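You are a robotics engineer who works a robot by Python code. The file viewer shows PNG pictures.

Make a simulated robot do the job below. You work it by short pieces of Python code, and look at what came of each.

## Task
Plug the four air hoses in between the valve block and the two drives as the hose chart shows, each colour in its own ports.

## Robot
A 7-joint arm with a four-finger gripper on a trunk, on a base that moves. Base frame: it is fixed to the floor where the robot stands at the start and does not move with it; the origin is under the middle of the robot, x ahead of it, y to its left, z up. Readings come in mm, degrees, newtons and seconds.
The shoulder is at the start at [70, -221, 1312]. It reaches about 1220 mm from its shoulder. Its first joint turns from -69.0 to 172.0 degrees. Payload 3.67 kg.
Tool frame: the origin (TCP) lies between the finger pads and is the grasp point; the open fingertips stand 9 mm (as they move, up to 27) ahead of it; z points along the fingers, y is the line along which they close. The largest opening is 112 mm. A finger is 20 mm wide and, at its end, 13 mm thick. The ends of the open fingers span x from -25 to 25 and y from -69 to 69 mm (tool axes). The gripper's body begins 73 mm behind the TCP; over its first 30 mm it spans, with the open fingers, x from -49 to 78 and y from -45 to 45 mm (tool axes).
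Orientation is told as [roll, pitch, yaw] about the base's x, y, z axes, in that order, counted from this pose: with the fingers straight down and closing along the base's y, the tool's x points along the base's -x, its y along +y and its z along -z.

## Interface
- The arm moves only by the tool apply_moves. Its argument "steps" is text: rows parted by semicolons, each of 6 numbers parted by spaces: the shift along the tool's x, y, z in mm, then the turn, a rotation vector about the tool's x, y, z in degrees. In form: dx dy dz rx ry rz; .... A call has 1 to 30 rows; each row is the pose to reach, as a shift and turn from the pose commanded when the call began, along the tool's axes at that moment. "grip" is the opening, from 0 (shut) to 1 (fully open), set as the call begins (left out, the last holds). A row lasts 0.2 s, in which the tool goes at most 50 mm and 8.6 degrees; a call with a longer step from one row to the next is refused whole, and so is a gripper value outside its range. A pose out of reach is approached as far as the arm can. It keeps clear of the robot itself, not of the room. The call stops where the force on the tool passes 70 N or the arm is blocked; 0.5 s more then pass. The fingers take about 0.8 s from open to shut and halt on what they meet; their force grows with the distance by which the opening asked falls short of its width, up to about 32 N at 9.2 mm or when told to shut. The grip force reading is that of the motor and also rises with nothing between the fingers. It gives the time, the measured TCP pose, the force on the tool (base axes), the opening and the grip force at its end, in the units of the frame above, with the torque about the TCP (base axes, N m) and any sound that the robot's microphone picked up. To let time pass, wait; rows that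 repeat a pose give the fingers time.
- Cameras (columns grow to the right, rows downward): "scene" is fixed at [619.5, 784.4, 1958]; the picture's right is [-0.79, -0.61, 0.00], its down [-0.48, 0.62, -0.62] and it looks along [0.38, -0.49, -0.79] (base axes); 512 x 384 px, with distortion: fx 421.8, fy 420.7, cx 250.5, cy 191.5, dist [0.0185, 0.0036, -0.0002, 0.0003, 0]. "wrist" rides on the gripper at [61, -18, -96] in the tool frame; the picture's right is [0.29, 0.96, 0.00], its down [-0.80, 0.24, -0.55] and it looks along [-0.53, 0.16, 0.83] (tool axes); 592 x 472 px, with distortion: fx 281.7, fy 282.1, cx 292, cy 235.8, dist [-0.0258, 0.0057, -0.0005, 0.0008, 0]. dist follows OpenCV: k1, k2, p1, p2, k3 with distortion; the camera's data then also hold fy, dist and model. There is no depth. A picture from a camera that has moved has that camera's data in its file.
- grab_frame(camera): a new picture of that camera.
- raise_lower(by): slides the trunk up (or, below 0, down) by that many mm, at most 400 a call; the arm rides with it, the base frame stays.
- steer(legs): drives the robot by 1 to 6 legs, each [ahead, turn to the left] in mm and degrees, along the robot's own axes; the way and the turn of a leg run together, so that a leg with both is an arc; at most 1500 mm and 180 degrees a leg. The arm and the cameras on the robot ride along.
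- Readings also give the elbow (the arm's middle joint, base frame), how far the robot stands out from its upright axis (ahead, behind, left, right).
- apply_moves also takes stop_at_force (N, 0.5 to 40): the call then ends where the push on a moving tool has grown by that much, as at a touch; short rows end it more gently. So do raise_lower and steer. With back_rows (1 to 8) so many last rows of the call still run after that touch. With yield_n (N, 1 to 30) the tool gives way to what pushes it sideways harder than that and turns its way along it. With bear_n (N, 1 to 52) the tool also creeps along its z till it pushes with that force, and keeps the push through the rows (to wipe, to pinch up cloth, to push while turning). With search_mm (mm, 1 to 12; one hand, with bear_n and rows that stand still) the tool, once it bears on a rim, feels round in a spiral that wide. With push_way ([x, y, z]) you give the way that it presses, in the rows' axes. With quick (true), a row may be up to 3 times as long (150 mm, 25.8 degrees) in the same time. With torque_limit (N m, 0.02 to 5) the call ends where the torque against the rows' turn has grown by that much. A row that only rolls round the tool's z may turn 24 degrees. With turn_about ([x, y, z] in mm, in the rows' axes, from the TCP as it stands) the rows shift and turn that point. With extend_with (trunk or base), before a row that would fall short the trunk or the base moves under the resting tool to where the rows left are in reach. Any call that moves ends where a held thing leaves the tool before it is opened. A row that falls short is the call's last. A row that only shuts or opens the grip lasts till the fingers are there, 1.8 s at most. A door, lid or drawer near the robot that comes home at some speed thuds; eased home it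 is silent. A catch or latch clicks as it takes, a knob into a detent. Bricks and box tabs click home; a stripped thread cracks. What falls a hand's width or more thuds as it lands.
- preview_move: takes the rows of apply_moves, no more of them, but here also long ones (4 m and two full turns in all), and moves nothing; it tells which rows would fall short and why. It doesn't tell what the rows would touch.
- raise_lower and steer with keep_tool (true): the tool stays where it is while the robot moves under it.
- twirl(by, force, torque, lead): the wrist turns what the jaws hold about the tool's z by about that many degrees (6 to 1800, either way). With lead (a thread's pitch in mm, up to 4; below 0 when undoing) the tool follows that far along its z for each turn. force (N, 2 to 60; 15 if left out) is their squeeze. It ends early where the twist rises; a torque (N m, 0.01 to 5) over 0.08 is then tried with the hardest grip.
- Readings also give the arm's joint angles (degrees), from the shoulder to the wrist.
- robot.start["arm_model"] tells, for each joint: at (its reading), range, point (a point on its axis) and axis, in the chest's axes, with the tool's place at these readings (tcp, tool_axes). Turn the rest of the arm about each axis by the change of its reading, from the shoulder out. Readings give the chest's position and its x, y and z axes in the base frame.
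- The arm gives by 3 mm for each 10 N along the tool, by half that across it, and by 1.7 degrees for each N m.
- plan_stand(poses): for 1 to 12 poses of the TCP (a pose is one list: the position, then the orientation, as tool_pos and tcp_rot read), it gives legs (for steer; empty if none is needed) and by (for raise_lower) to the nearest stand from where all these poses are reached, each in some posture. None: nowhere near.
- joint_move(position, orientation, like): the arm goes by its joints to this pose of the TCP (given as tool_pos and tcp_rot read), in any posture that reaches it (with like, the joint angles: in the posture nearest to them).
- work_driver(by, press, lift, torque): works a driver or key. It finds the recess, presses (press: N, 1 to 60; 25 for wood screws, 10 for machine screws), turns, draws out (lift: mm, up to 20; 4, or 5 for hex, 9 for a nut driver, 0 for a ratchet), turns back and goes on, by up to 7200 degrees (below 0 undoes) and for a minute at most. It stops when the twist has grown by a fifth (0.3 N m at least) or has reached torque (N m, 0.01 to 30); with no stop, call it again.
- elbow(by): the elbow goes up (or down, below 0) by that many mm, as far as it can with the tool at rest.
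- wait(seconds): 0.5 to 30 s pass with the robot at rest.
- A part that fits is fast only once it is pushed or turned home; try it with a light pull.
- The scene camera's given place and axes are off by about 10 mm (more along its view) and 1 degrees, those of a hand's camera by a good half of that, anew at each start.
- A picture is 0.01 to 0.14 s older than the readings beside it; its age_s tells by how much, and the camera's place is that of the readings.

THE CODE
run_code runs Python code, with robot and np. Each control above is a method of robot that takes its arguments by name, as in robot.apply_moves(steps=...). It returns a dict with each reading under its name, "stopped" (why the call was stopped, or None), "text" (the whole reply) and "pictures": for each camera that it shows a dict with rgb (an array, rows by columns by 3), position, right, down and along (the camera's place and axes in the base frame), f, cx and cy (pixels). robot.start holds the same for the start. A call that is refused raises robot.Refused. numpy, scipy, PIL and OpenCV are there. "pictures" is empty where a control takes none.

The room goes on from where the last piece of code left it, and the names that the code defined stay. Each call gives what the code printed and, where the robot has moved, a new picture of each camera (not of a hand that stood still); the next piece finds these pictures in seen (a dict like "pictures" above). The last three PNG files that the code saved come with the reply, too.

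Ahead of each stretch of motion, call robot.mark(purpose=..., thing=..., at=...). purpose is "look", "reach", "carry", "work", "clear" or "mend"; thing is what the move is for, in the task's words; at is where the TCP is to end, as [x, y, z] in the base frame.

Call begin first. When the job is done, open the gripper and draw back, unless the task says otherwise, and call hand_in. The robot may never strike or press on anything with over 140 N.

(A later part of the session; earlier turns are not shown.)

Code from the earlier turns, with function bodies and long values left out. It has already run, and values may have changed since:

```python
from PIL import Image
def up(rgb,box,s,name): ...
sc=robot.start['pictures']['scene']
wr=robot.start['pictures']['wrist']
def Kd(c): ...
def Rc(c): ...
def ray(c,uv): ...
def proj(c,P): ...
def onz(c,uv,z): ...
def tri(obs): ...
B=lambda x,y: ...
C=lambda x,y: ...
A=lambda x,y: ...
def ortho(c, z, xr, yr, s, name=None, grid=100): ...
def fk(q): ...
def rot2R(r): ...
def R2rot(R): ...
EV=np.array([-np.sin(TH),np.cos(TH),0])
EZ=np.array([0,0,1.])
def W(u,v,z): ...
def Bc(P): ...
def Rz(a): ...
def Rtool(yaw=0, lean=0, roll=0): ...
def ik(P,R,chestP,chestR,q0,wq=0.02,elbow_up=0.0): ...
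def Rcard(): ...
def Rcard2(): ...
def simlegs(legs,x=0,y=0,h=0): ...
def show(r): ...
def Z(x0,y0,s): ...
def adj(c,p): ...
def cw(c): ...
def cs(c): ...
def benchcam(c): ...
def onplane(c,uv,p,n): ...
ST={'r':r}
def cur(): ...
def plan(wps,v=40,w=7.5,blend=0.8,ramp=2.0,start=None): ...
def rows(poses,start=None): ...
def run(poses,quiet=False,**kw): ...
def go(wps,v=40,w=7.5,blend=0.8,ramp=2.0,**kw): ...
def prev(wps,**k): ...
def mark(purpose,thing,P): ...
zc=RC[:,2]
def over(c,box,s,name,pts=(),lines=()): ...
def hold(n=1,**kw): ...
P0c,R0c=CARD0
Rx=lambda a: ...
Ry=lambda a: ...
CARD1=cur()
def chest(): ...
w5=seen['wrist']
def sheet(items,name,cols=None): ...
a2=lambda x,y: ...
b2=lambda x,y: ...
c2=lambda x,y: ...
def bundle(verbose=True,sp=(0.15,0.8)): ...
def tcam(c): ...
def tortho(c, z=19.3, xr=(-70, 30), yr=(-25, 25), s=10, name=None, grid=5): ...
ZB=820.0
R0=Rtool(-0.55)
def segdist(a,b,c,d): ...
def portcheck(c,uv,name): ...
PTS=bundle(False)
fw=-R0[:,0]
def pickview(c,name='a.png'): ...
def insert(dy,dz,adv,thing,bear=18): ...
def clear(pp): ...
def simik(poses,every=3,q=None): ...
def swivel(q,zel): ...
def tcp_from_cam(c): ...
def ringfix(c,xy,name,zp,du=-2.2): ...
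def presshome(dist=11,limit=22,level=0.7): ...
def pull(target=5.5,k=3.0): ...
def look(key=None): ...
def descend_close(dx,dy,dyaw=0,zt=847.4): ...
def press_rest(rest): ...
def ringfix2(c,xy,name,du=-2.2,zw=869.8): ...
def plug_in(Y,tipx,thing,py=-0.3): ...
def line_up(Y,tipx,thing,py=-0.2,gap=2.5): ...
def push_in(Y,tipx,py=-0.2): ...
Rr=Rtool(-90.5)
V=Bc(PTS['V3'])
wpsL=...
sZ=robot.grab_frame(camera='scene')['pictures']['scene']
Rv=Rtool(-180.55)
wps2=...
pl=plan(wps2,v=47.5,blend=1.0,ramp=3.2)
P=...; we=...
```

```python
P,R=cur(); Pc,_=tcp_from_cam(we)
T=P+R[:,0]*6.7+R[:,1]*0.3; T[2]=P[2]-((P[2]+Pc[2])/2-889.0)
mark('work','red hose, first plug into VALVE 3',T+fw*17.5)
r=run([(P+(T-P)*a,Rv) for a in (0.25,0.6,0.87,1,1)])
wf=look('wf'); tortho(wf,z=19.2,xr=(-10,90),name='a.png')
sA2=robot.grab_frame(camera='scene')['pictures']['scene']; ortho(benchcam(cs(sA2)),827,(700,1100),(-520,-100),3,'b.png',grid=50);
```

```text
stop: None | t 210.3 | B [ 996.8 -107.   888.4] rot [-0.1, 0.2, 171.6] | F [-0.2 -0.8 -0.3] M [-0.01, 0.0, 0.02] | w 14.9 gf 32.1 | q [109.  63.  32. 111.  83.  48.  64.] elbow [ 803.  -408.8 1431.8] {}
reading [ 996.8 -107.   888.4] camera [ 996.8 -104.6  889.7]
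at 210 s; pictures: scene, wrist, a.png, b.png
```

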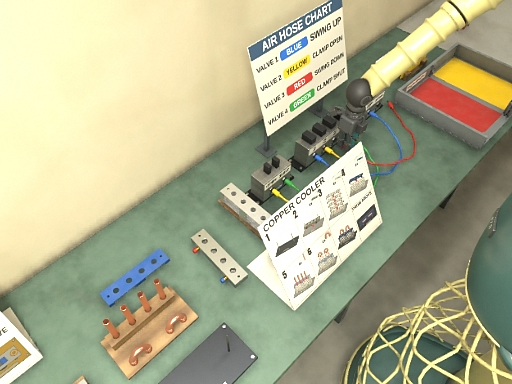

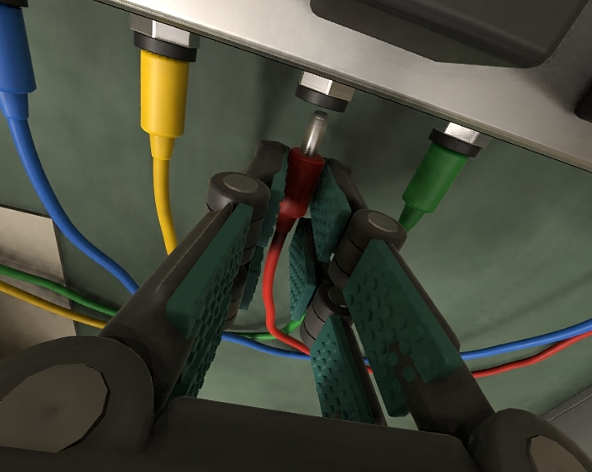

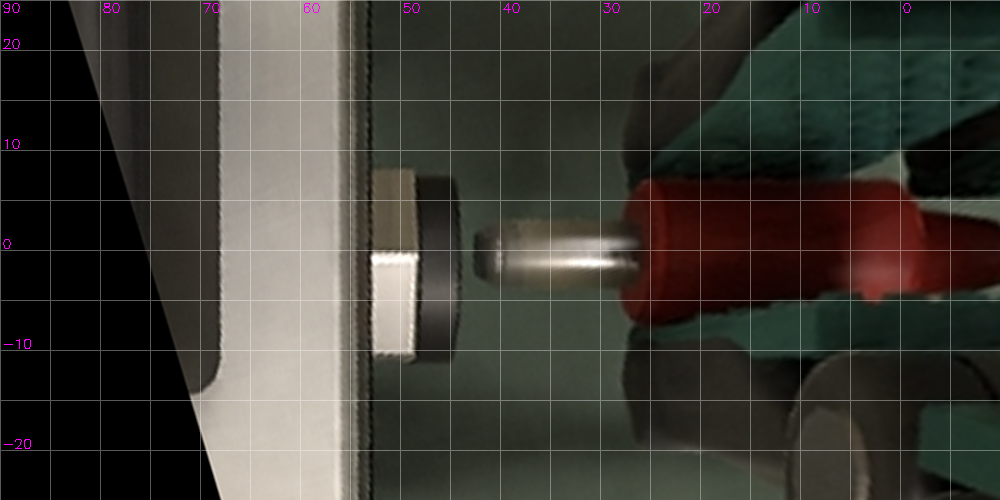

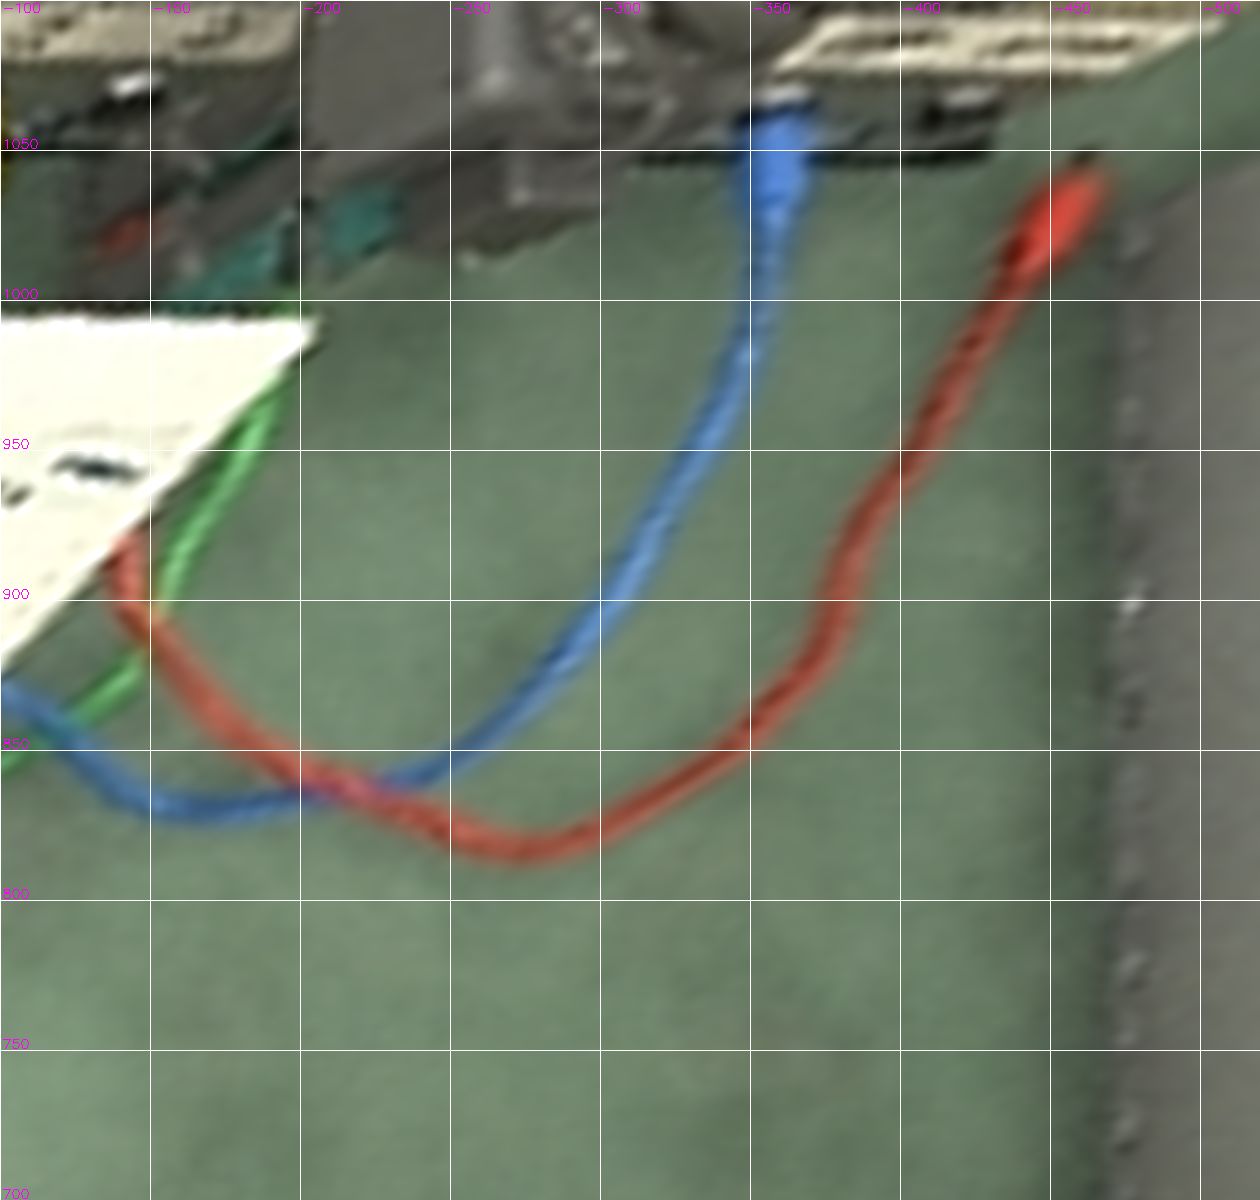

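```python
P,R=cur(); T=P+R[:,1]*(-1.5); gap=1.6
r=run([(T+fw*d,R) for d in [0.0,0.4]+list(np.arange(1.2,gap+7.5,1.4))],stop_at_force=12)
depth=(cur()[0]-P)@fw-gap; print('depth',round(depth,1))
if not r['stopped'] and depth>2.5:
    r=press_rest(15-depth)
    tortho(look(),z=19.2,xr=(-10,90),name='a.png')
    if r.get('heard')=='snap': pull(7,2.6); tortho(look(),z=19.2,xr=(-10,90),name='b.png')
else: tortho(look(),z=19.2,xr=(-10,90),name='a.png')
```

```text
stop: None | t 212.3 | B [1001.5 -104.7  889.5] rot [-0.2, 0.1, 171.7] | F [-1.3  0.2 -1.3] M [0.03, 0.08, -0.01] | w 14.9 gf 31.8 | q [109.  62.  32. 110.  84.  48.  63.] elbow [ 799.8 -402.5 1432.8] {}
depth 3.0
stop: None | t 215.2 | B [1013.9 -105.6  889.2] rot [0.3, -0.6, 171.8] | F [-21.8   0.5   0.4] M [0.09, 0.3, 0.04] | w 14.9 gf 32.0 | q [108.  61.  33. 108.  86.  48.  60.] elbow [ 814.5 -395.9 1432.9] {'heard': 'snap'}
went 12.4
reading [1013.9 -105.6  889.2] camera [1016.1 -104.1  888.9]
reading [1013.9 -105.6  889.2] camera [1016.1 -104.1  888.9]
stop: None | t 216.7 | B [1013.6 -105.5  888.7] rot [0.1, 0.1, 171.9] | F [ 5.   2.5 -3.1] M [0.01, 0.03, 0.01] | w 14.9 gf 31.9 | q [108.  62.  32. 108.  85.  48.  62.] elbow [ 811.3 -400.7 1431. ] {}
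back 11.1 pull [ 4.6  1.3 -2.7] moved -0.31124467824508567
reading [1013.6 -105.5  888.7] camera [1015.3 -104.7  889.5]
at 217 s; pictures: scene, wrist, a.png, b.png
```

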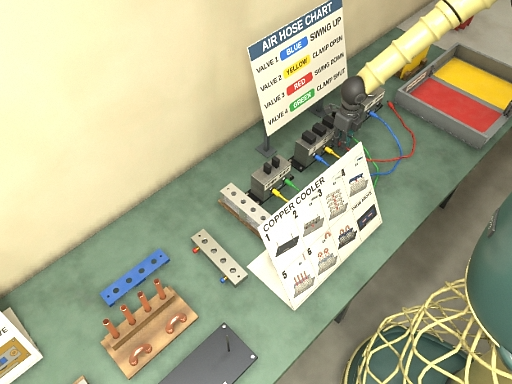

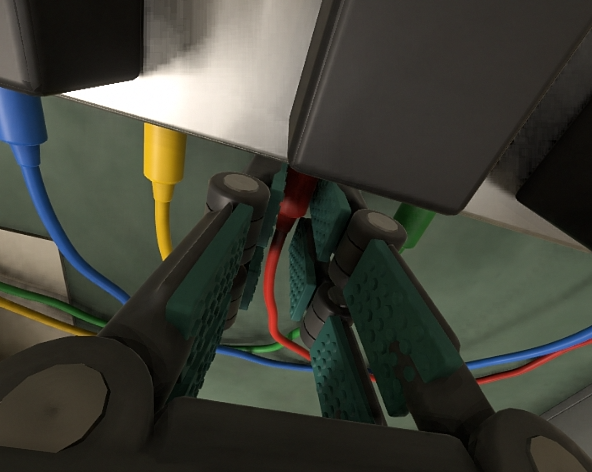

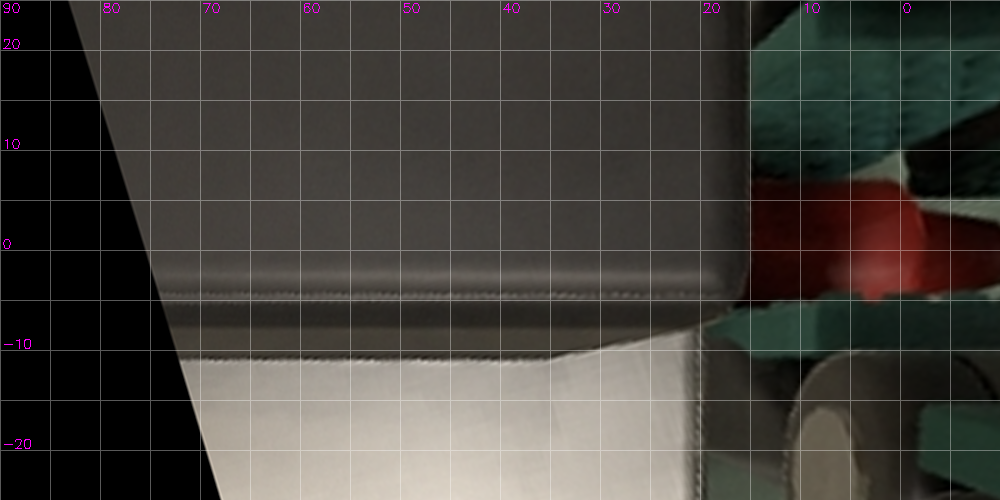

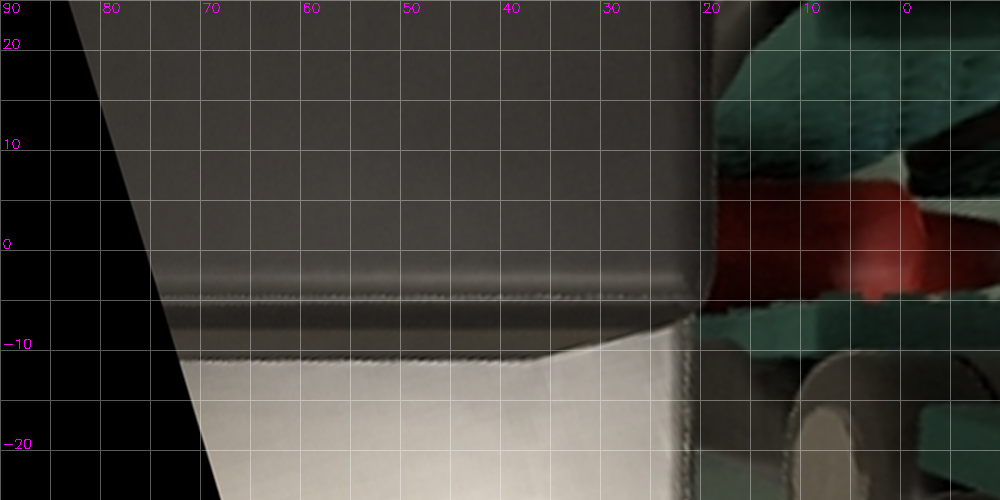

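```python
Pin,Rin=cur()
mark('clear','red hose, first plug',Pin+EZ*60)
r=run([(Pin+fw*1.5,Rin)]*2,grip=0.25,quiet=True)
Rp=Rtool(-15)
wps=[(W(1005,-105,950),Rv),(W(985,-400,950),Rtool(-30)),(W(990,-430,922),Rp)]
prev(wps,v=38,w=8.2,blend=0.5,ramp=2.5)
mark('reach','red hose, second plug',W(1010,-440,848))
r=go(wps,v=38,w=8.2,blend=0.5,ramp=2.5)
wg=look('wg')
ortho(benchcam(cw(wg)),827.4,(940,1090),(-520,-350),7,'a.png',grid=10);
```

```text
25 rows: every row is in reach
stop: None | t 223.4 | B [ 988.5 -427.8  925.3] rot [0.0, 0.0, -23.0] | F [-0.1  0.1  0.7] M [-0.01, -0.01, -0.02] | w 28.2 gf 0.1 | q [ 130.  100.   31.  101.   79.   72. -142.] elbow [ 549.3 -547.5 1310.8] {}
reading [ 988.5 -427.8  925.3] camera [ 989.  -428.8  923.7]
at 223 s; pictures: scene, wrist, a.png
```

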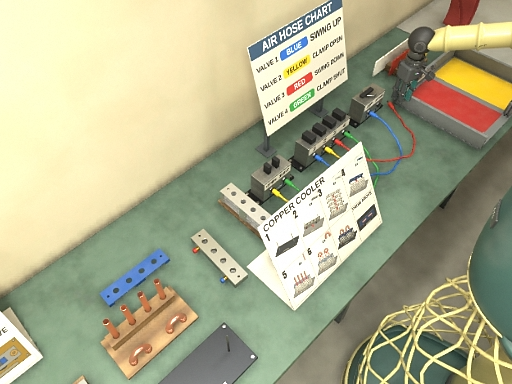

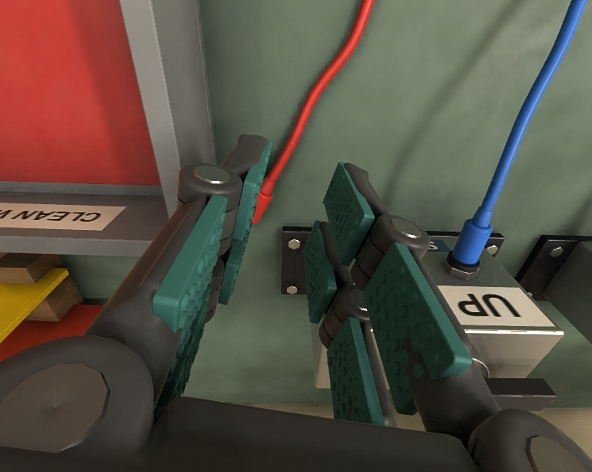

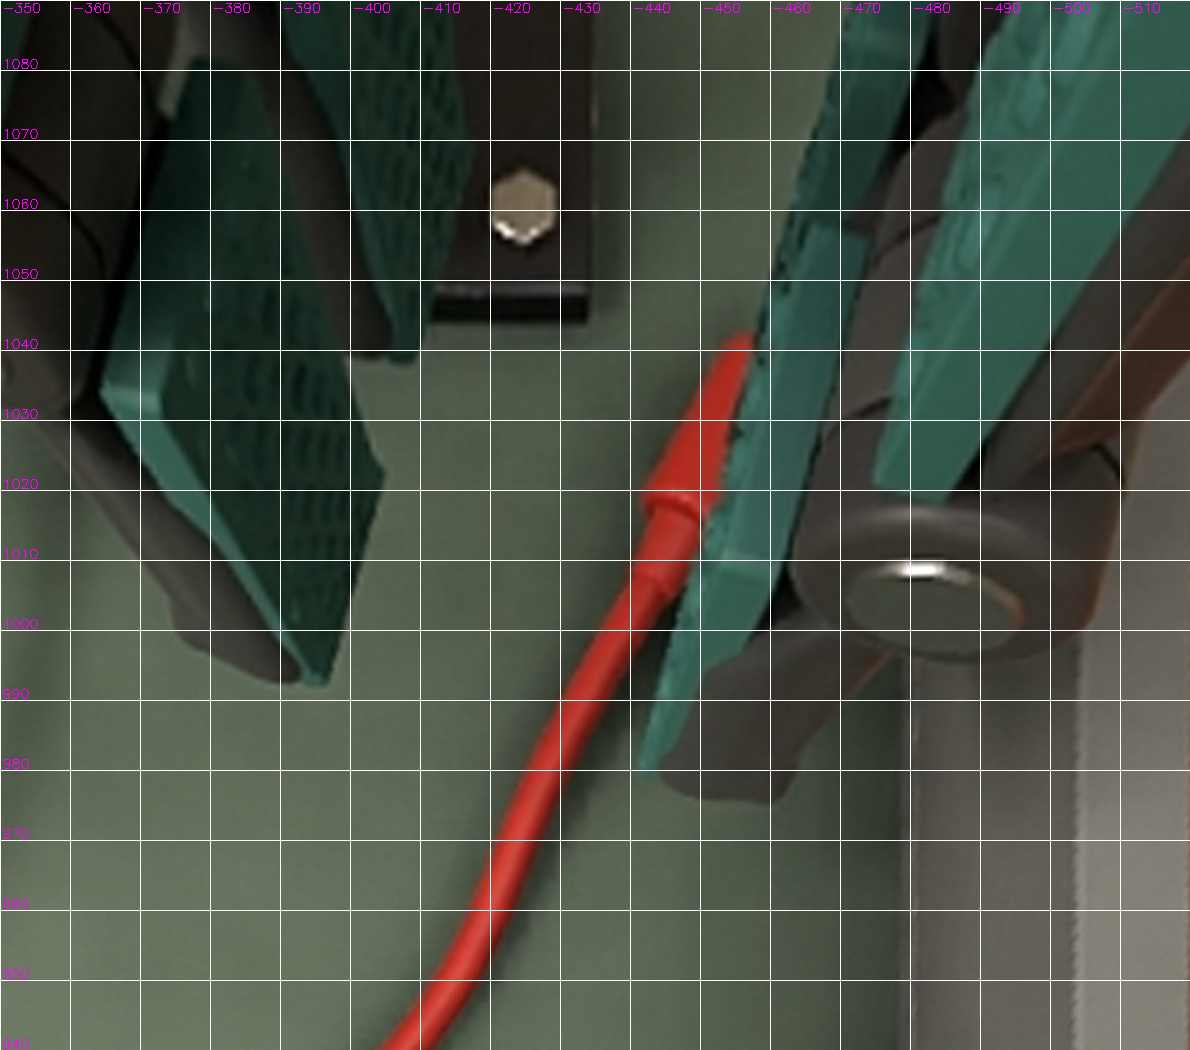

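```python
t=tcam(wg)
for uv in [(178,183),(208,165),(240,183),(398,217),(428,240),(120,285),(238,136)]:
    o,v=ray(t,uv); print(uv,o+v*(25-o[0])/v[0])
print('rim',[Bc(onz(cw(wg),uv,884)) for uv in [(158,0),(178,150),(145,256),(0,252)]],'foot',[Bc(onz(cw(wg),uv,820)) for uv in [(202,0),(217,160)]])
print('crate rear corner',Bc(tri([(cw(wr),(203,338)),(cs(sc),A(1188,272))])[0]))
```

```text
(178, 183) [ 25.  -33.6 -28.8]
(208, 165) [ 25.  -30.4 -14. ]
(240, 183) [ 25.  -20.4 -19.9]
(398, 217) [ 25.   28.4 -13.2]
(428, 240) [ 25.   34.4 -23.3]
(120, 285) [ 25.  -30.5 -61.6]
(238, 136) [ 25.  -27.6  20.5]
rim [array([ 915.4, -477.6,  884. ]), array([ 969.4, -480.7,  884. ]), array([1031.9, -512.4,  884. ]), array([1031.8, -598.9,  884. ])] foot [array([ 907.9, -478.3,  820. ]), array([ 995.6, -480.4,  820. ])]
crate rear corner [1038.3 -484.   875.8]
at 223 s; pictures: none, as the robot has not moved
```

```python
Rp=Rtool(-26)
mark('mend','red hose, draw the second plug out of the corner',W(935,-400,847))
r=go([(W(982,-427.5,900),Rp),(W(982,-428.5,862),Rp)],v=18,blend=0.4,ramp=1.5,grip=0.2)
wh=look('wh'); P,R=cur(); tortho(wh,z=P[2]-825,xr=(-70,40),yr=(-30,30),name='a.png');
```

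```text
stop: None | t 224.9 | B [ 982.9 -428.4  859.2] rot [-0.4, -0.1, -33.9] | F [-0.2 -0.4  0. ] M [0.01, 0.02, 0.0] | w 22.4 gf 0.1 | q [ 129.   93.   20.   97.   82.   59. -130.] elbow [ 589.  -539.5 1337.2] {}
reading [ 982.9 -428.4  859.2] camera [ 983.2 -428.   860.1]
at 225 s; pictures: scene, wrist, a.png
```

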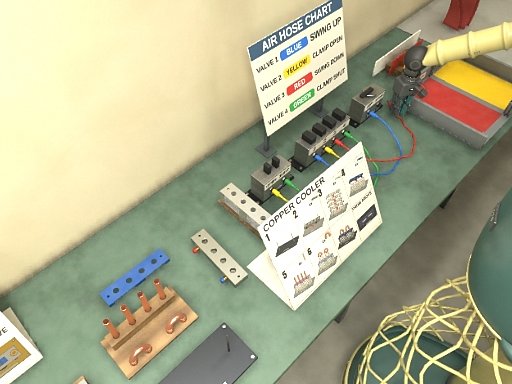

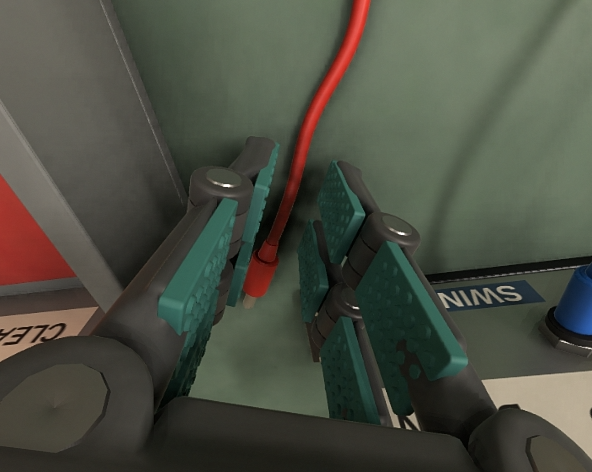

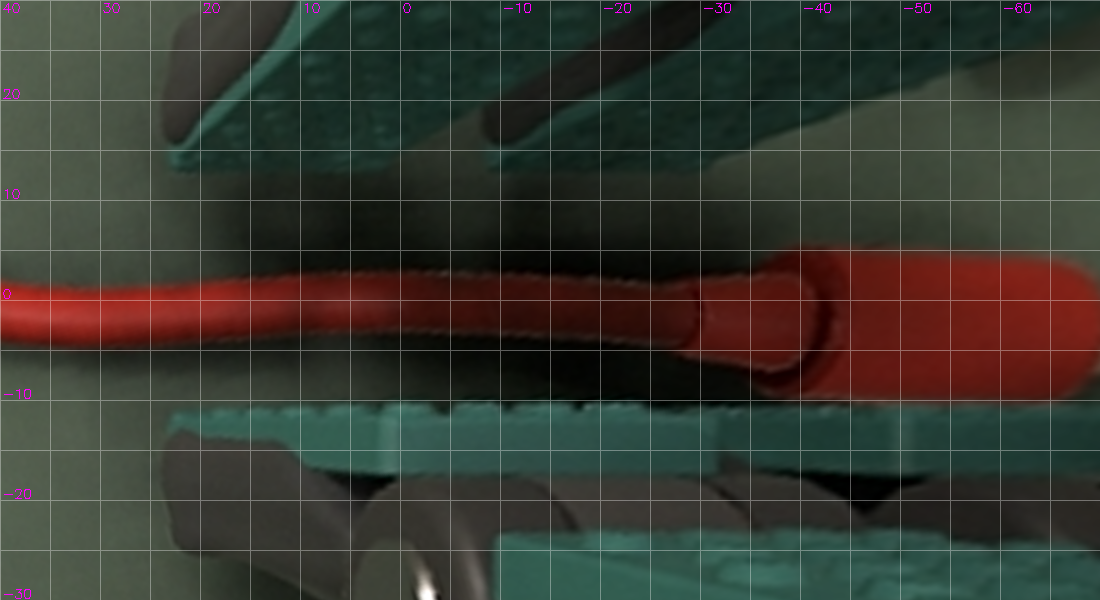

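```python
P,R=cur(); G=P+R[:,1]*(-0.7); G[2]=P[2]-12.3
r=run([(P+(G-P)*a,R) for a in (0.4,0.8,1)])
r=hold(1,grip=0.02)
Rq=Rtool(-18)
if 3<r['width']<9:
    P,R=cur()
    r=go([(P+W(-10,6,4),R),(W(935,-402,P[2]+4),Rq),(W(932,-400,P[2]+1),Rq)],v=14,blend=0.4,ramp=1.5)
    r=hold(1,grip=0.28)
wi=look('wi'); P,R=cur(); tortho(wi,z=P[2]-827.4,xr=(-90,20),yr=(-30,30),name='a.png');
```

```text
stop: None | t 225.8 | B [ 983.6 -431.1  847.2] rot [-0.4, -0.1, -33.9] | F [0.2 0.1 0.7] M [0.06, -0.05, -0.03] | w 22.4 gf 0.1 | q [ 128.   92.   18.   96.   83.   56. -129.] elbow [ 599.1 -536.5 1347.8] {}
stop: None | t 226.7 | B [ 982.8 -430.9  847.1] rot [-0.1, -0.3, -33.8] | F [ 0.7  0.3 -0.3] M [0.0, -0.03, -0.02] | w 5.6 gf 31.8 | q [ 128.   92.   18.   96.   83.   57. -130.] elbow [ 594.1 -533.7 1343.8] {}
stop: None | t 229.3 | B [ 931.4 -401.3  848.4] rot [0.2, 0.0, -25.8] | F [ 0.4  0.3 -0.3] M [0.05, 0.01, 0.01] | w 5.6 gf 13.0 | q [ 126.  100.   24.  103.   76.   62. -135.] elbow [ 537.8 -550.7 1304.4] {}
stop: None | t 230.5 | B [ 932.7 -400.4  848.5] rot [0.3, 0.1, -25.4] | F [-1.   0.4  0. ] M [0.02, 0.0, 0.02] | w 31.3 gf 0.1 | q [ 126.  100.   25.  104.   75.   63. -135.] elbow [ 533.2 -548.8 1303. ] {}
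reading [ 932.7 -400.4  848.5] camera [ 931.2 -399.6  850.5]
at 231 s; pictures: scene, wrist, a.png
```

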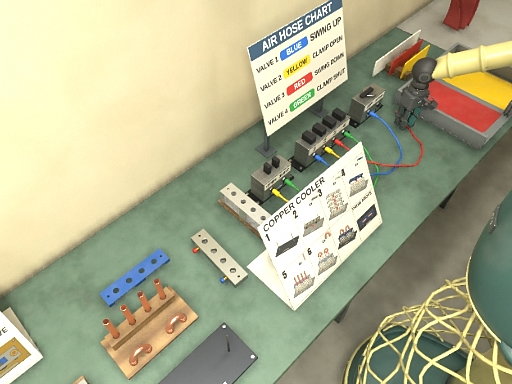

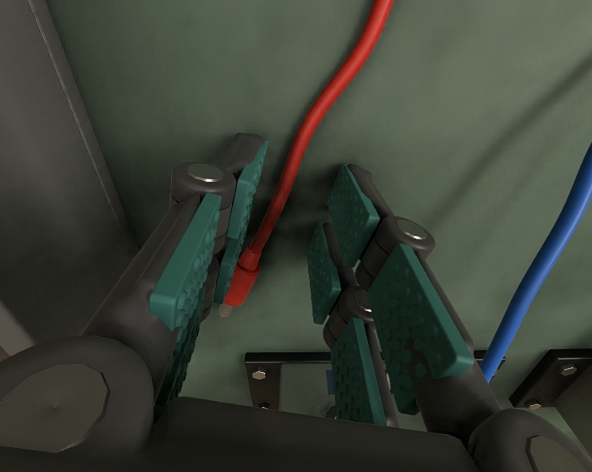

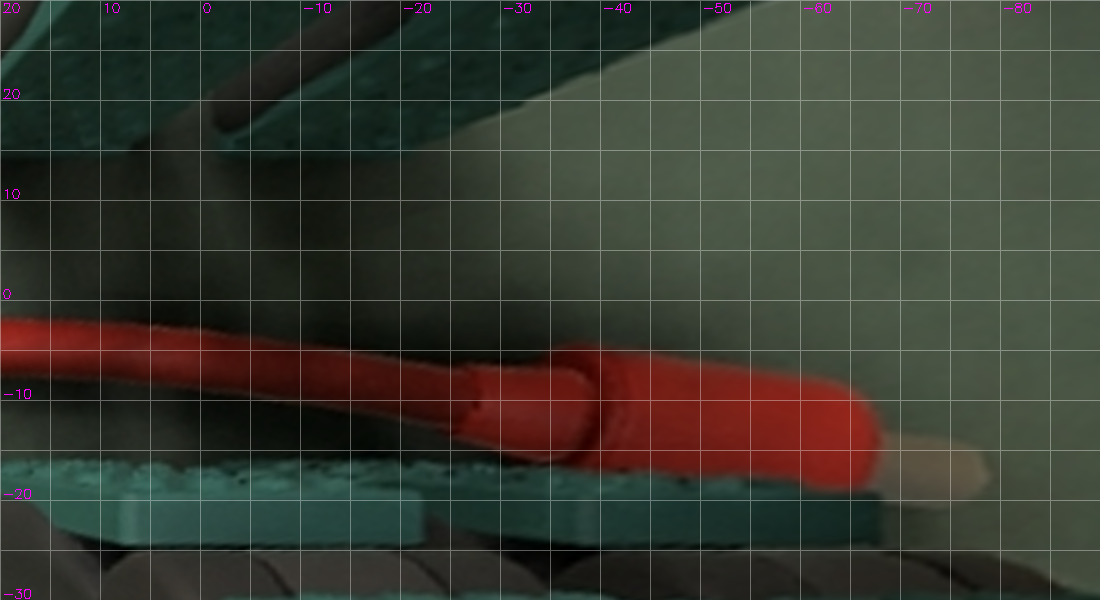

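```python
P,R=cur(); P[2]=849.3
R2=Rz(-8)@R
M=P+R[:,0]*(-3)+R[:,1]*(-7.5); G=P+R[:,0]*(-32.8)+R[:,1]*(-11.2); G[2]=847.6
mark('reach','red hose, second plug',G)
d=cur()[0]-P
r=go([(M+d,R2),(G+d,R2)],v=10,blend=0.3,ramp=1.0); z1=r['tool_pos'][2]
r=hold(1,grip=0.0); ST['zp']=max(19.2,(z1+r['tool_pos'][2])/2-(ZB+7.4)); print(ST['zp'])
wj=look('wj'); tortho(wj,z=20.3,xr=(-80,20),name='b.png')
if 13.5<ST['r']['width']<16:
    P,R=cur(); V=Bc(PTS['DOWN'])
    mark('carry','red hose, second plug to SWING DOWN',W(1008,V[1],890))
    r=go([(P+W(3,12,25),Rtool(-20)),(W(982,V[1],869.7+ST['zp']),R0)],v=16,blend=0.5,ramp=2)
    wk=look('wk'); tortho(wk,z=20.3,xr=(-80,20),name='a.png')
```

```text
stop: None | t 232.2 | B [ 959.6 -421.2  847.1] rot [0.0, 0.3, -33.6] | F [ 0.1  0.7 -0.2] M [-0.01, 0.04, 0.02] | w 31.3 gf 0.1 | q [ 129.   96.   20.   99.   80.   60. -129.] elbow [ 567.5 -545.7 1323.4] {}
stop: None | t 232.7 | B [ 960.  -421.3  846.8] rot [0.0, 0.3, -33.8] | F [-1.1 -0.   0.8] M [-0.01, -0.03, 0.01] | w 14.6 gf 31.7 | q [ 129.   96.   20.   99.   79.   60. -129.] elbow [ 567.5 -545.7 1323.4] {}
19.550000000000068
reading [ 960.  -421.3  846.8] camera [ 959.8 -419.1  846.6]
stop: None | t 235.2 | B [ 981.3 -372.8  888.5] rot [0.1, -0.2, -8.1] | F [ 1.1 -1.  -0.1] M [-0.01, 0.0, -0.02] | w 14.6 gf 31.5 | q [ 129.   93.   22.  102.   81.   62. -150.] elbow [ 588.9 -538.6 1341.5] {}
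reading [ 981.3 -372.8  888.5] camera [ 981.5 -372.5  888.4]
at 235 s; pictures: scene, wrist, b.png, a.png
```

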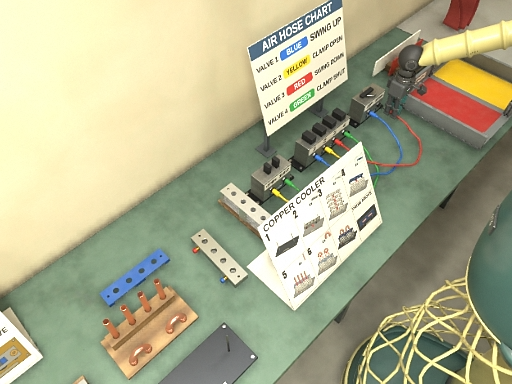

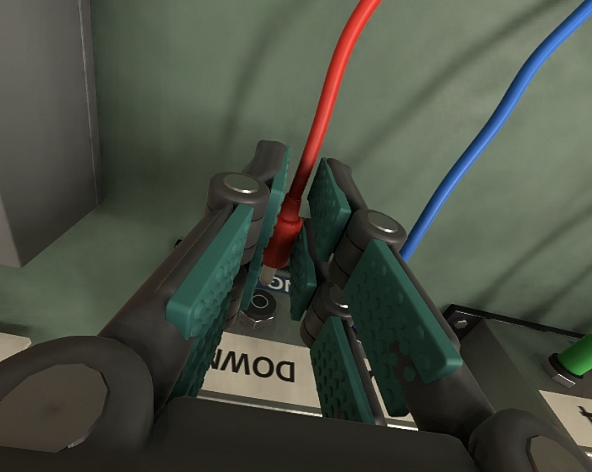

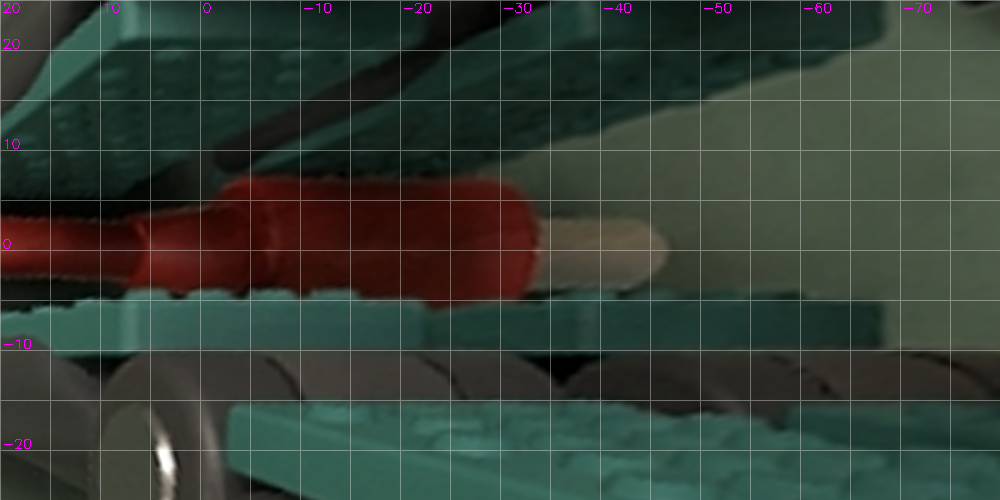

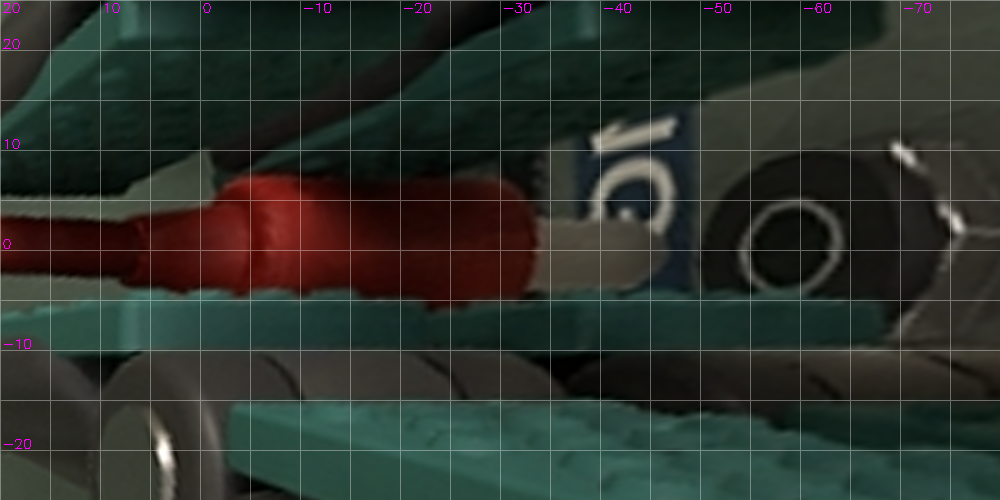

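```python
Y=ringfix2(wk,(-59.1,0.2),'DOWN',du=-0.3,zw=870)
P,R=cur(); m=np.array([-43.6,-0.5,ST['zp']]); dlt=Y-m; gap=-dlt[0]; print(dlt)
T=P+R[:,1]*dlt[1]+R[:,2]*dlt[2]
mark('work','red hose, second plug into SWING DOWN',T+fw*(gap+15))
r=run([(T+fw*d,R) for d in [gap*0.3,gap*0.6,gap-2.5]+list(np.arange(gap-1,gap+7.5,1.4))],stop_at_force=12)
depth=(cur()[0]-P)@fw-gap; print('depth',round(depth,1))
if not r['stopped'] and depth>2.5:
    r=press_rest(15-depth)
    if r.get('heard')=='snap': pull(7.5,2.6)
else: tortho(look(),z=20.3,xr=(-80,20),name='a.png')
```

```text
by depth [-57.1  -0.1  18.4] by height [-57.3  -0.   18.6] world [1038.7 -373.1  870.1]
[-13.6   0.4  -1. ]
stop: None | t 237.5 | B [ 998.6 -373.3  888. ] rot [0.1, 0.0, -8.1] | F [-4.5 -0.2 -1.8] M [0.03, 0.14, 0.03] | w 14.6 gf 32.0 | q [ 128.   88.   20.  100.   85.   59. -150.] elbow [ 618.3 -533.6 1365.4] {}
depth 3.7
stop: None | t 240.2 | B [1010.2 -373.1  890. ] rot [0.1, 0.8, -8.1] | F [-24.9   3.6   5.7] M [0.11, 0.36, 0.05] | w 14.6 gf 31.9 | q [ 125.   84.   20.   96.   90.   56. -153.] elbow [ 649.1 -518.6 1387.3] {'heard': 'snap'}
went 11.6
reading [1010.2 -373.1  890. ] camera [1011.4 -373.7  889.4]
stop: None | t 241.9 | B [1010.3 -374.3  889.4] rot [0.4, -0.5, -7.6] | F [ 9.4  5.1 -2.6] M [0.11, -0.11, 0.18] | w 14.6 gf 31.8 | q [ 127.   87.   20.   98.   87.   57. -152.] elbow [ 631.9 -524.3 1374.6] {}
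back 12.5 pull [ 9.3  6.1 -1. ] moved 0.073226007707424
at 242 s; pictures: scene, wrist, a.png, b.png
```

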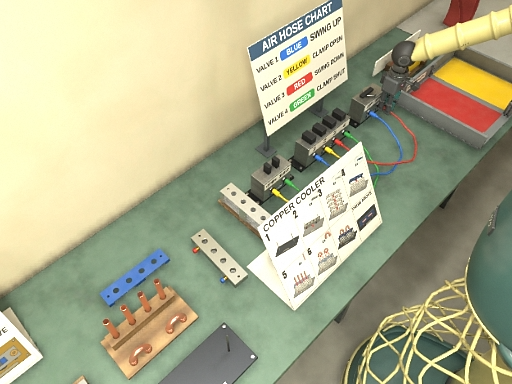

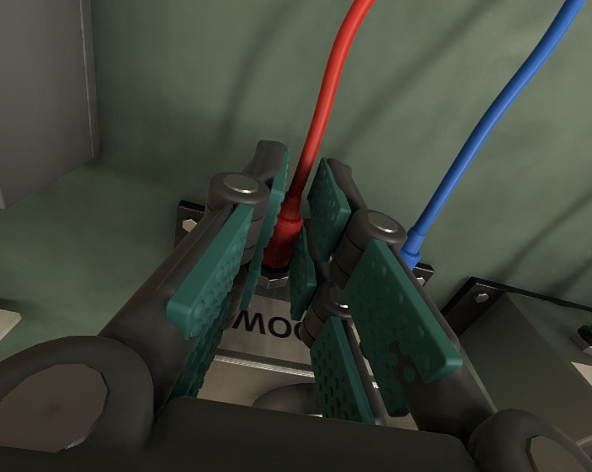

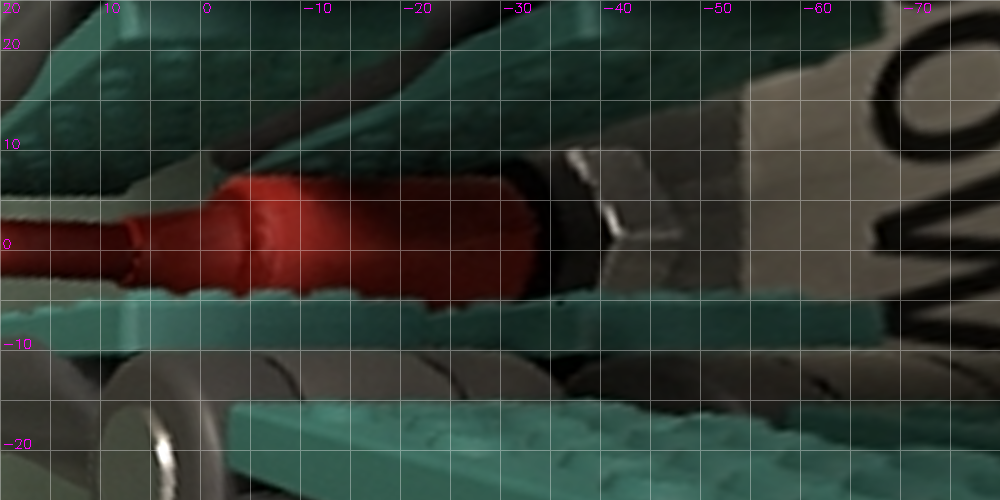

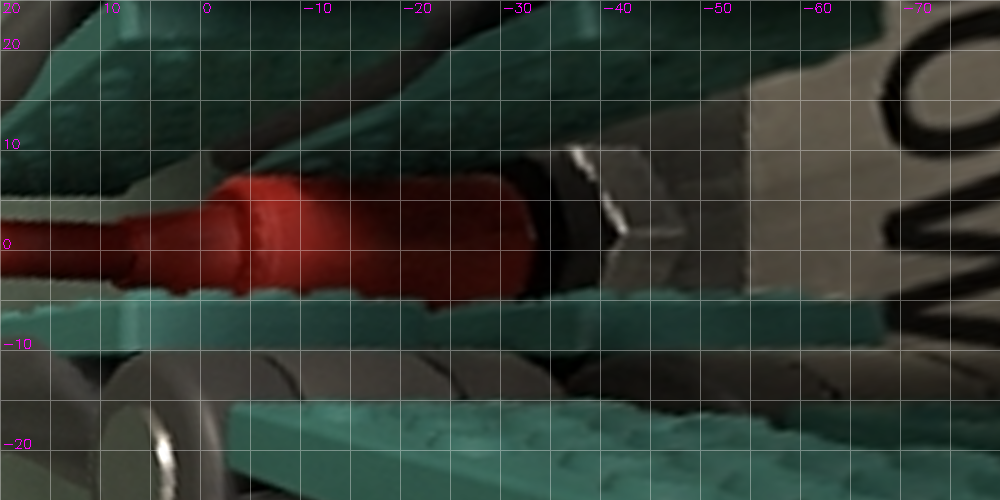

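```python
Pin,Rin=cur()
mark('clear','red hose, second plug',Pin+EZ*70)
r=run([(Pin+fw*3+EV*1.5,Rin)]*2,grip=0.3,quiet=True)
P1c,R1c=CARD1
mark('reach','card stand, to put it back',P1c)
wps=[(W(1000,-373,965),R0),(W(975,-170,1130),Rtool(-40))]
r=go(wps,v=40,blend=0.6,ramp=2.5)
wl=look('wl')
wps=[(W(940,150,1175),R0c@Rx(-8)),(P1c-zc*62,R0c)]
r=go(wps,v=40,blend=0.6,ramp=3,grip=0.4)
wm=look('wm')
Image.fromarray(wl['rgb']).resize((1184,944),Image.BICUBIC).save('a.png')
im=np.concatenate([ortho(benchcam(cw(c)),824,(700,1080),(-450,300),1.8,None,grid=50) for c in (wl,wm)],0); Image.fromarray(im).save('b.png')
```

```text
stop: None | t 246.3 | B [ 975.7 -167.8 1131.2] rot [-0.1, 0.0, -47.6] | F [-0.6 -0.8 -0.4] M [-0.01, -0.04, -0.01] | w 33.2 gf 0.0 | q [140.  83.  34. 121.  91.  82. -89.] elbow [ 646.5 -520.7 1419.8] {}
reading [ 975.7 -167.8 1131.2] camera [ 974.3 -165.6 1131.7]
stop: None | t 249.6 | B [ 911.9  248.5 1139.5] rot [-29.9, -0.2, -97.7] | F [ 0.9 -0.4  0.2] M [-0.05, -0.01, -0.01] | w 44.4 gf 0.1 | q [116.  31.  50. 106. 138.  70. -24.] elbow [ 905.7 -158.8 1557.9] {}
reading [ 911.9  248.5 1139.5] camera [ 912.2  251.1 1139.1]
at 250 s; pictures: scene, wrist, a.png, b.png
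```

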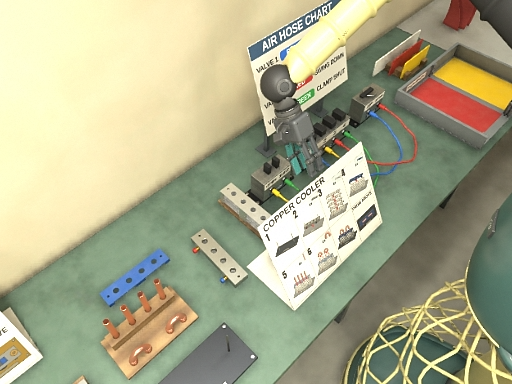

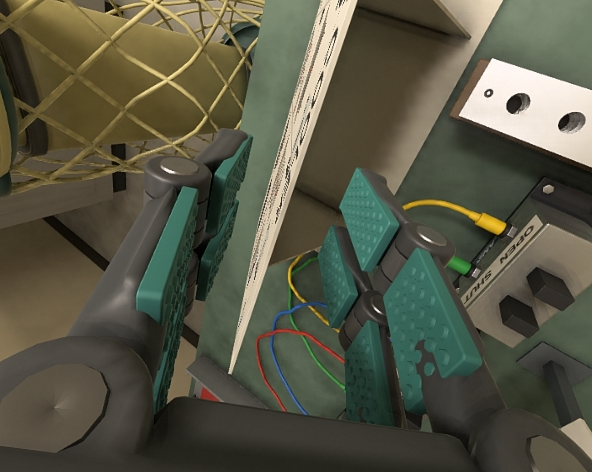

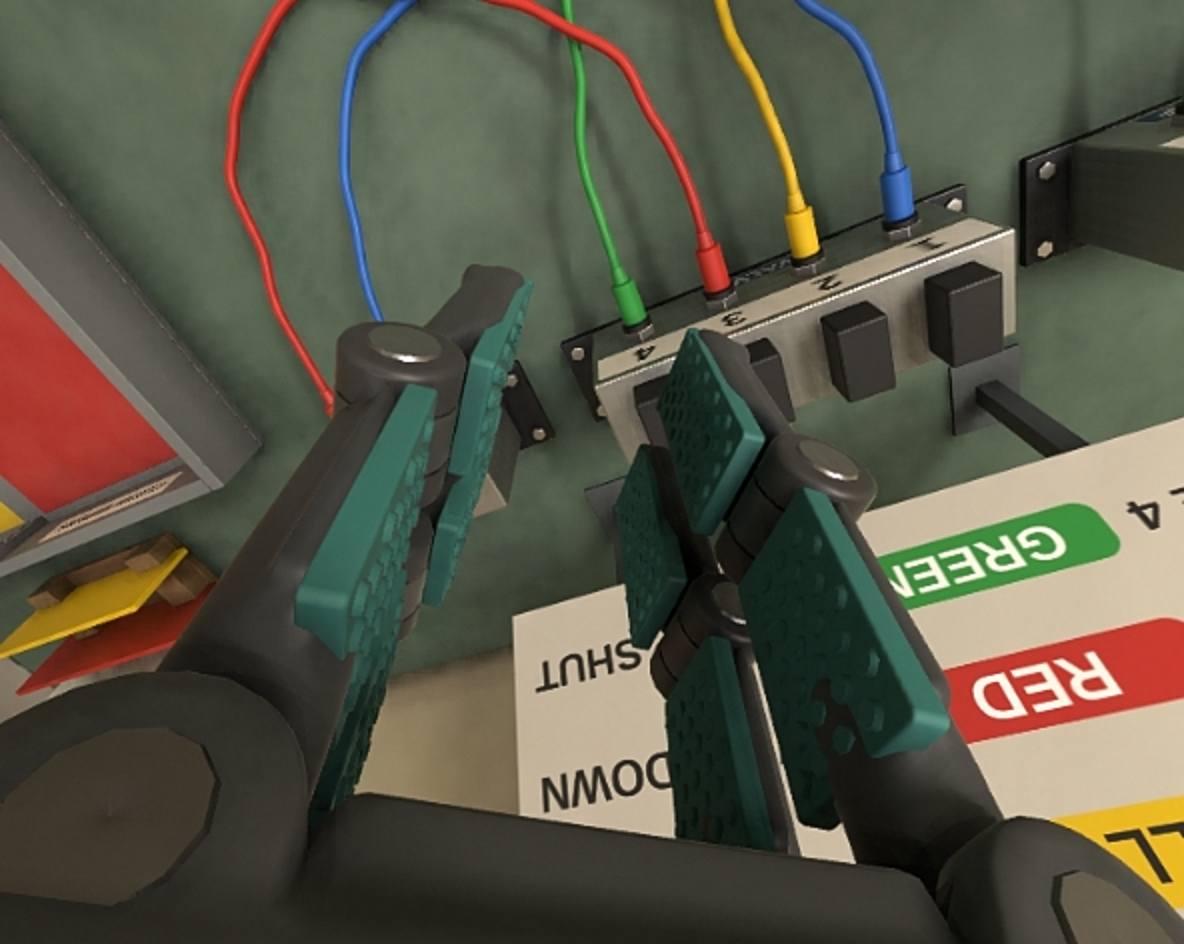

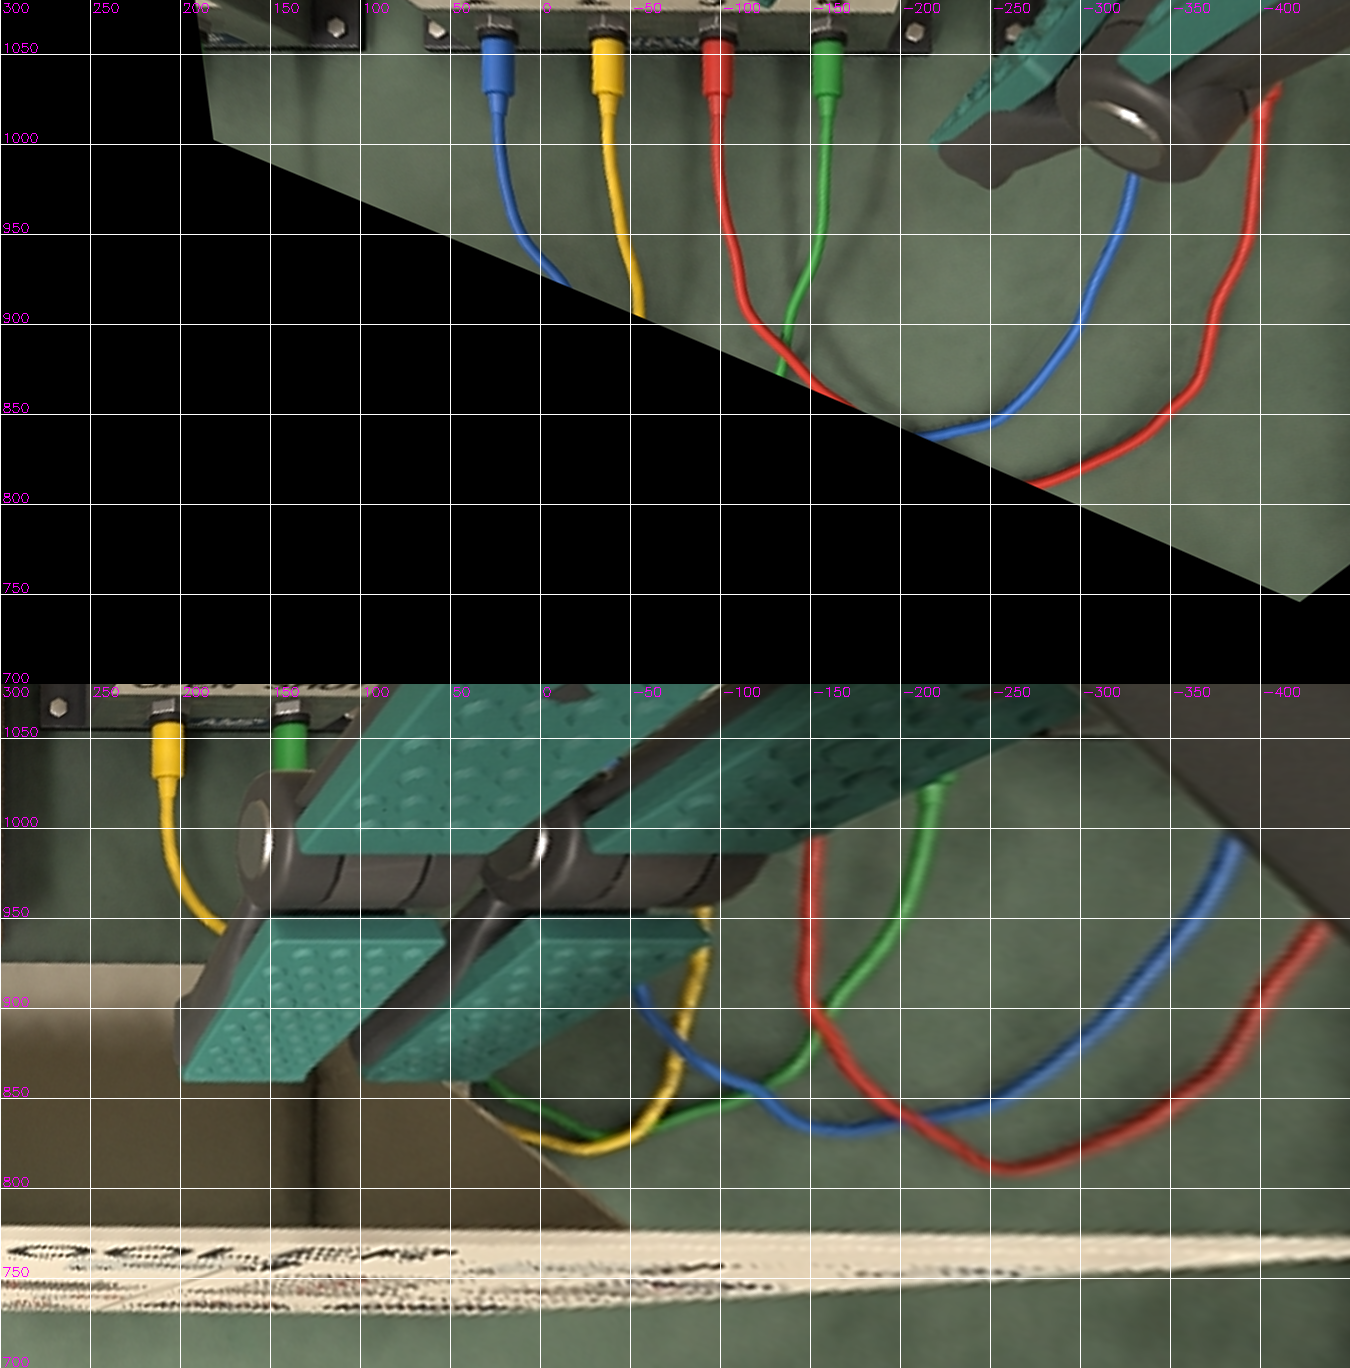

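```python
P,R=cur(); t=tcam(wm); ztop=(W(884,248,1083.5)-P)@R[:,2]; print(ztop)
sheet([(wm,(215,0,375,390),3)],'a.png')
for uv in [(358,0),(305,160),(262,285),(234,374)]:
    o,v=ray(t,uv); print(o+v*(ztop-o[2])/v[2])
t2=tcam(w5)
print('at release',[(lambda o,v:o+v*(0-o[2])/v[2])(*ray(t2,uv)) for uv in [(385,0),(235,403)]])
```

```text
62.46707264114387
[82.4  5.4 62.5]
[10.7  5.6 62.5]
[-86.8   4.6  62.5]
[-208.7    5.6   62.5]
at release [array([74. ,  3.1,  0. ]), array([-132.2,    3.3,    0. ])]
at 250 s; pictures: a.png
```

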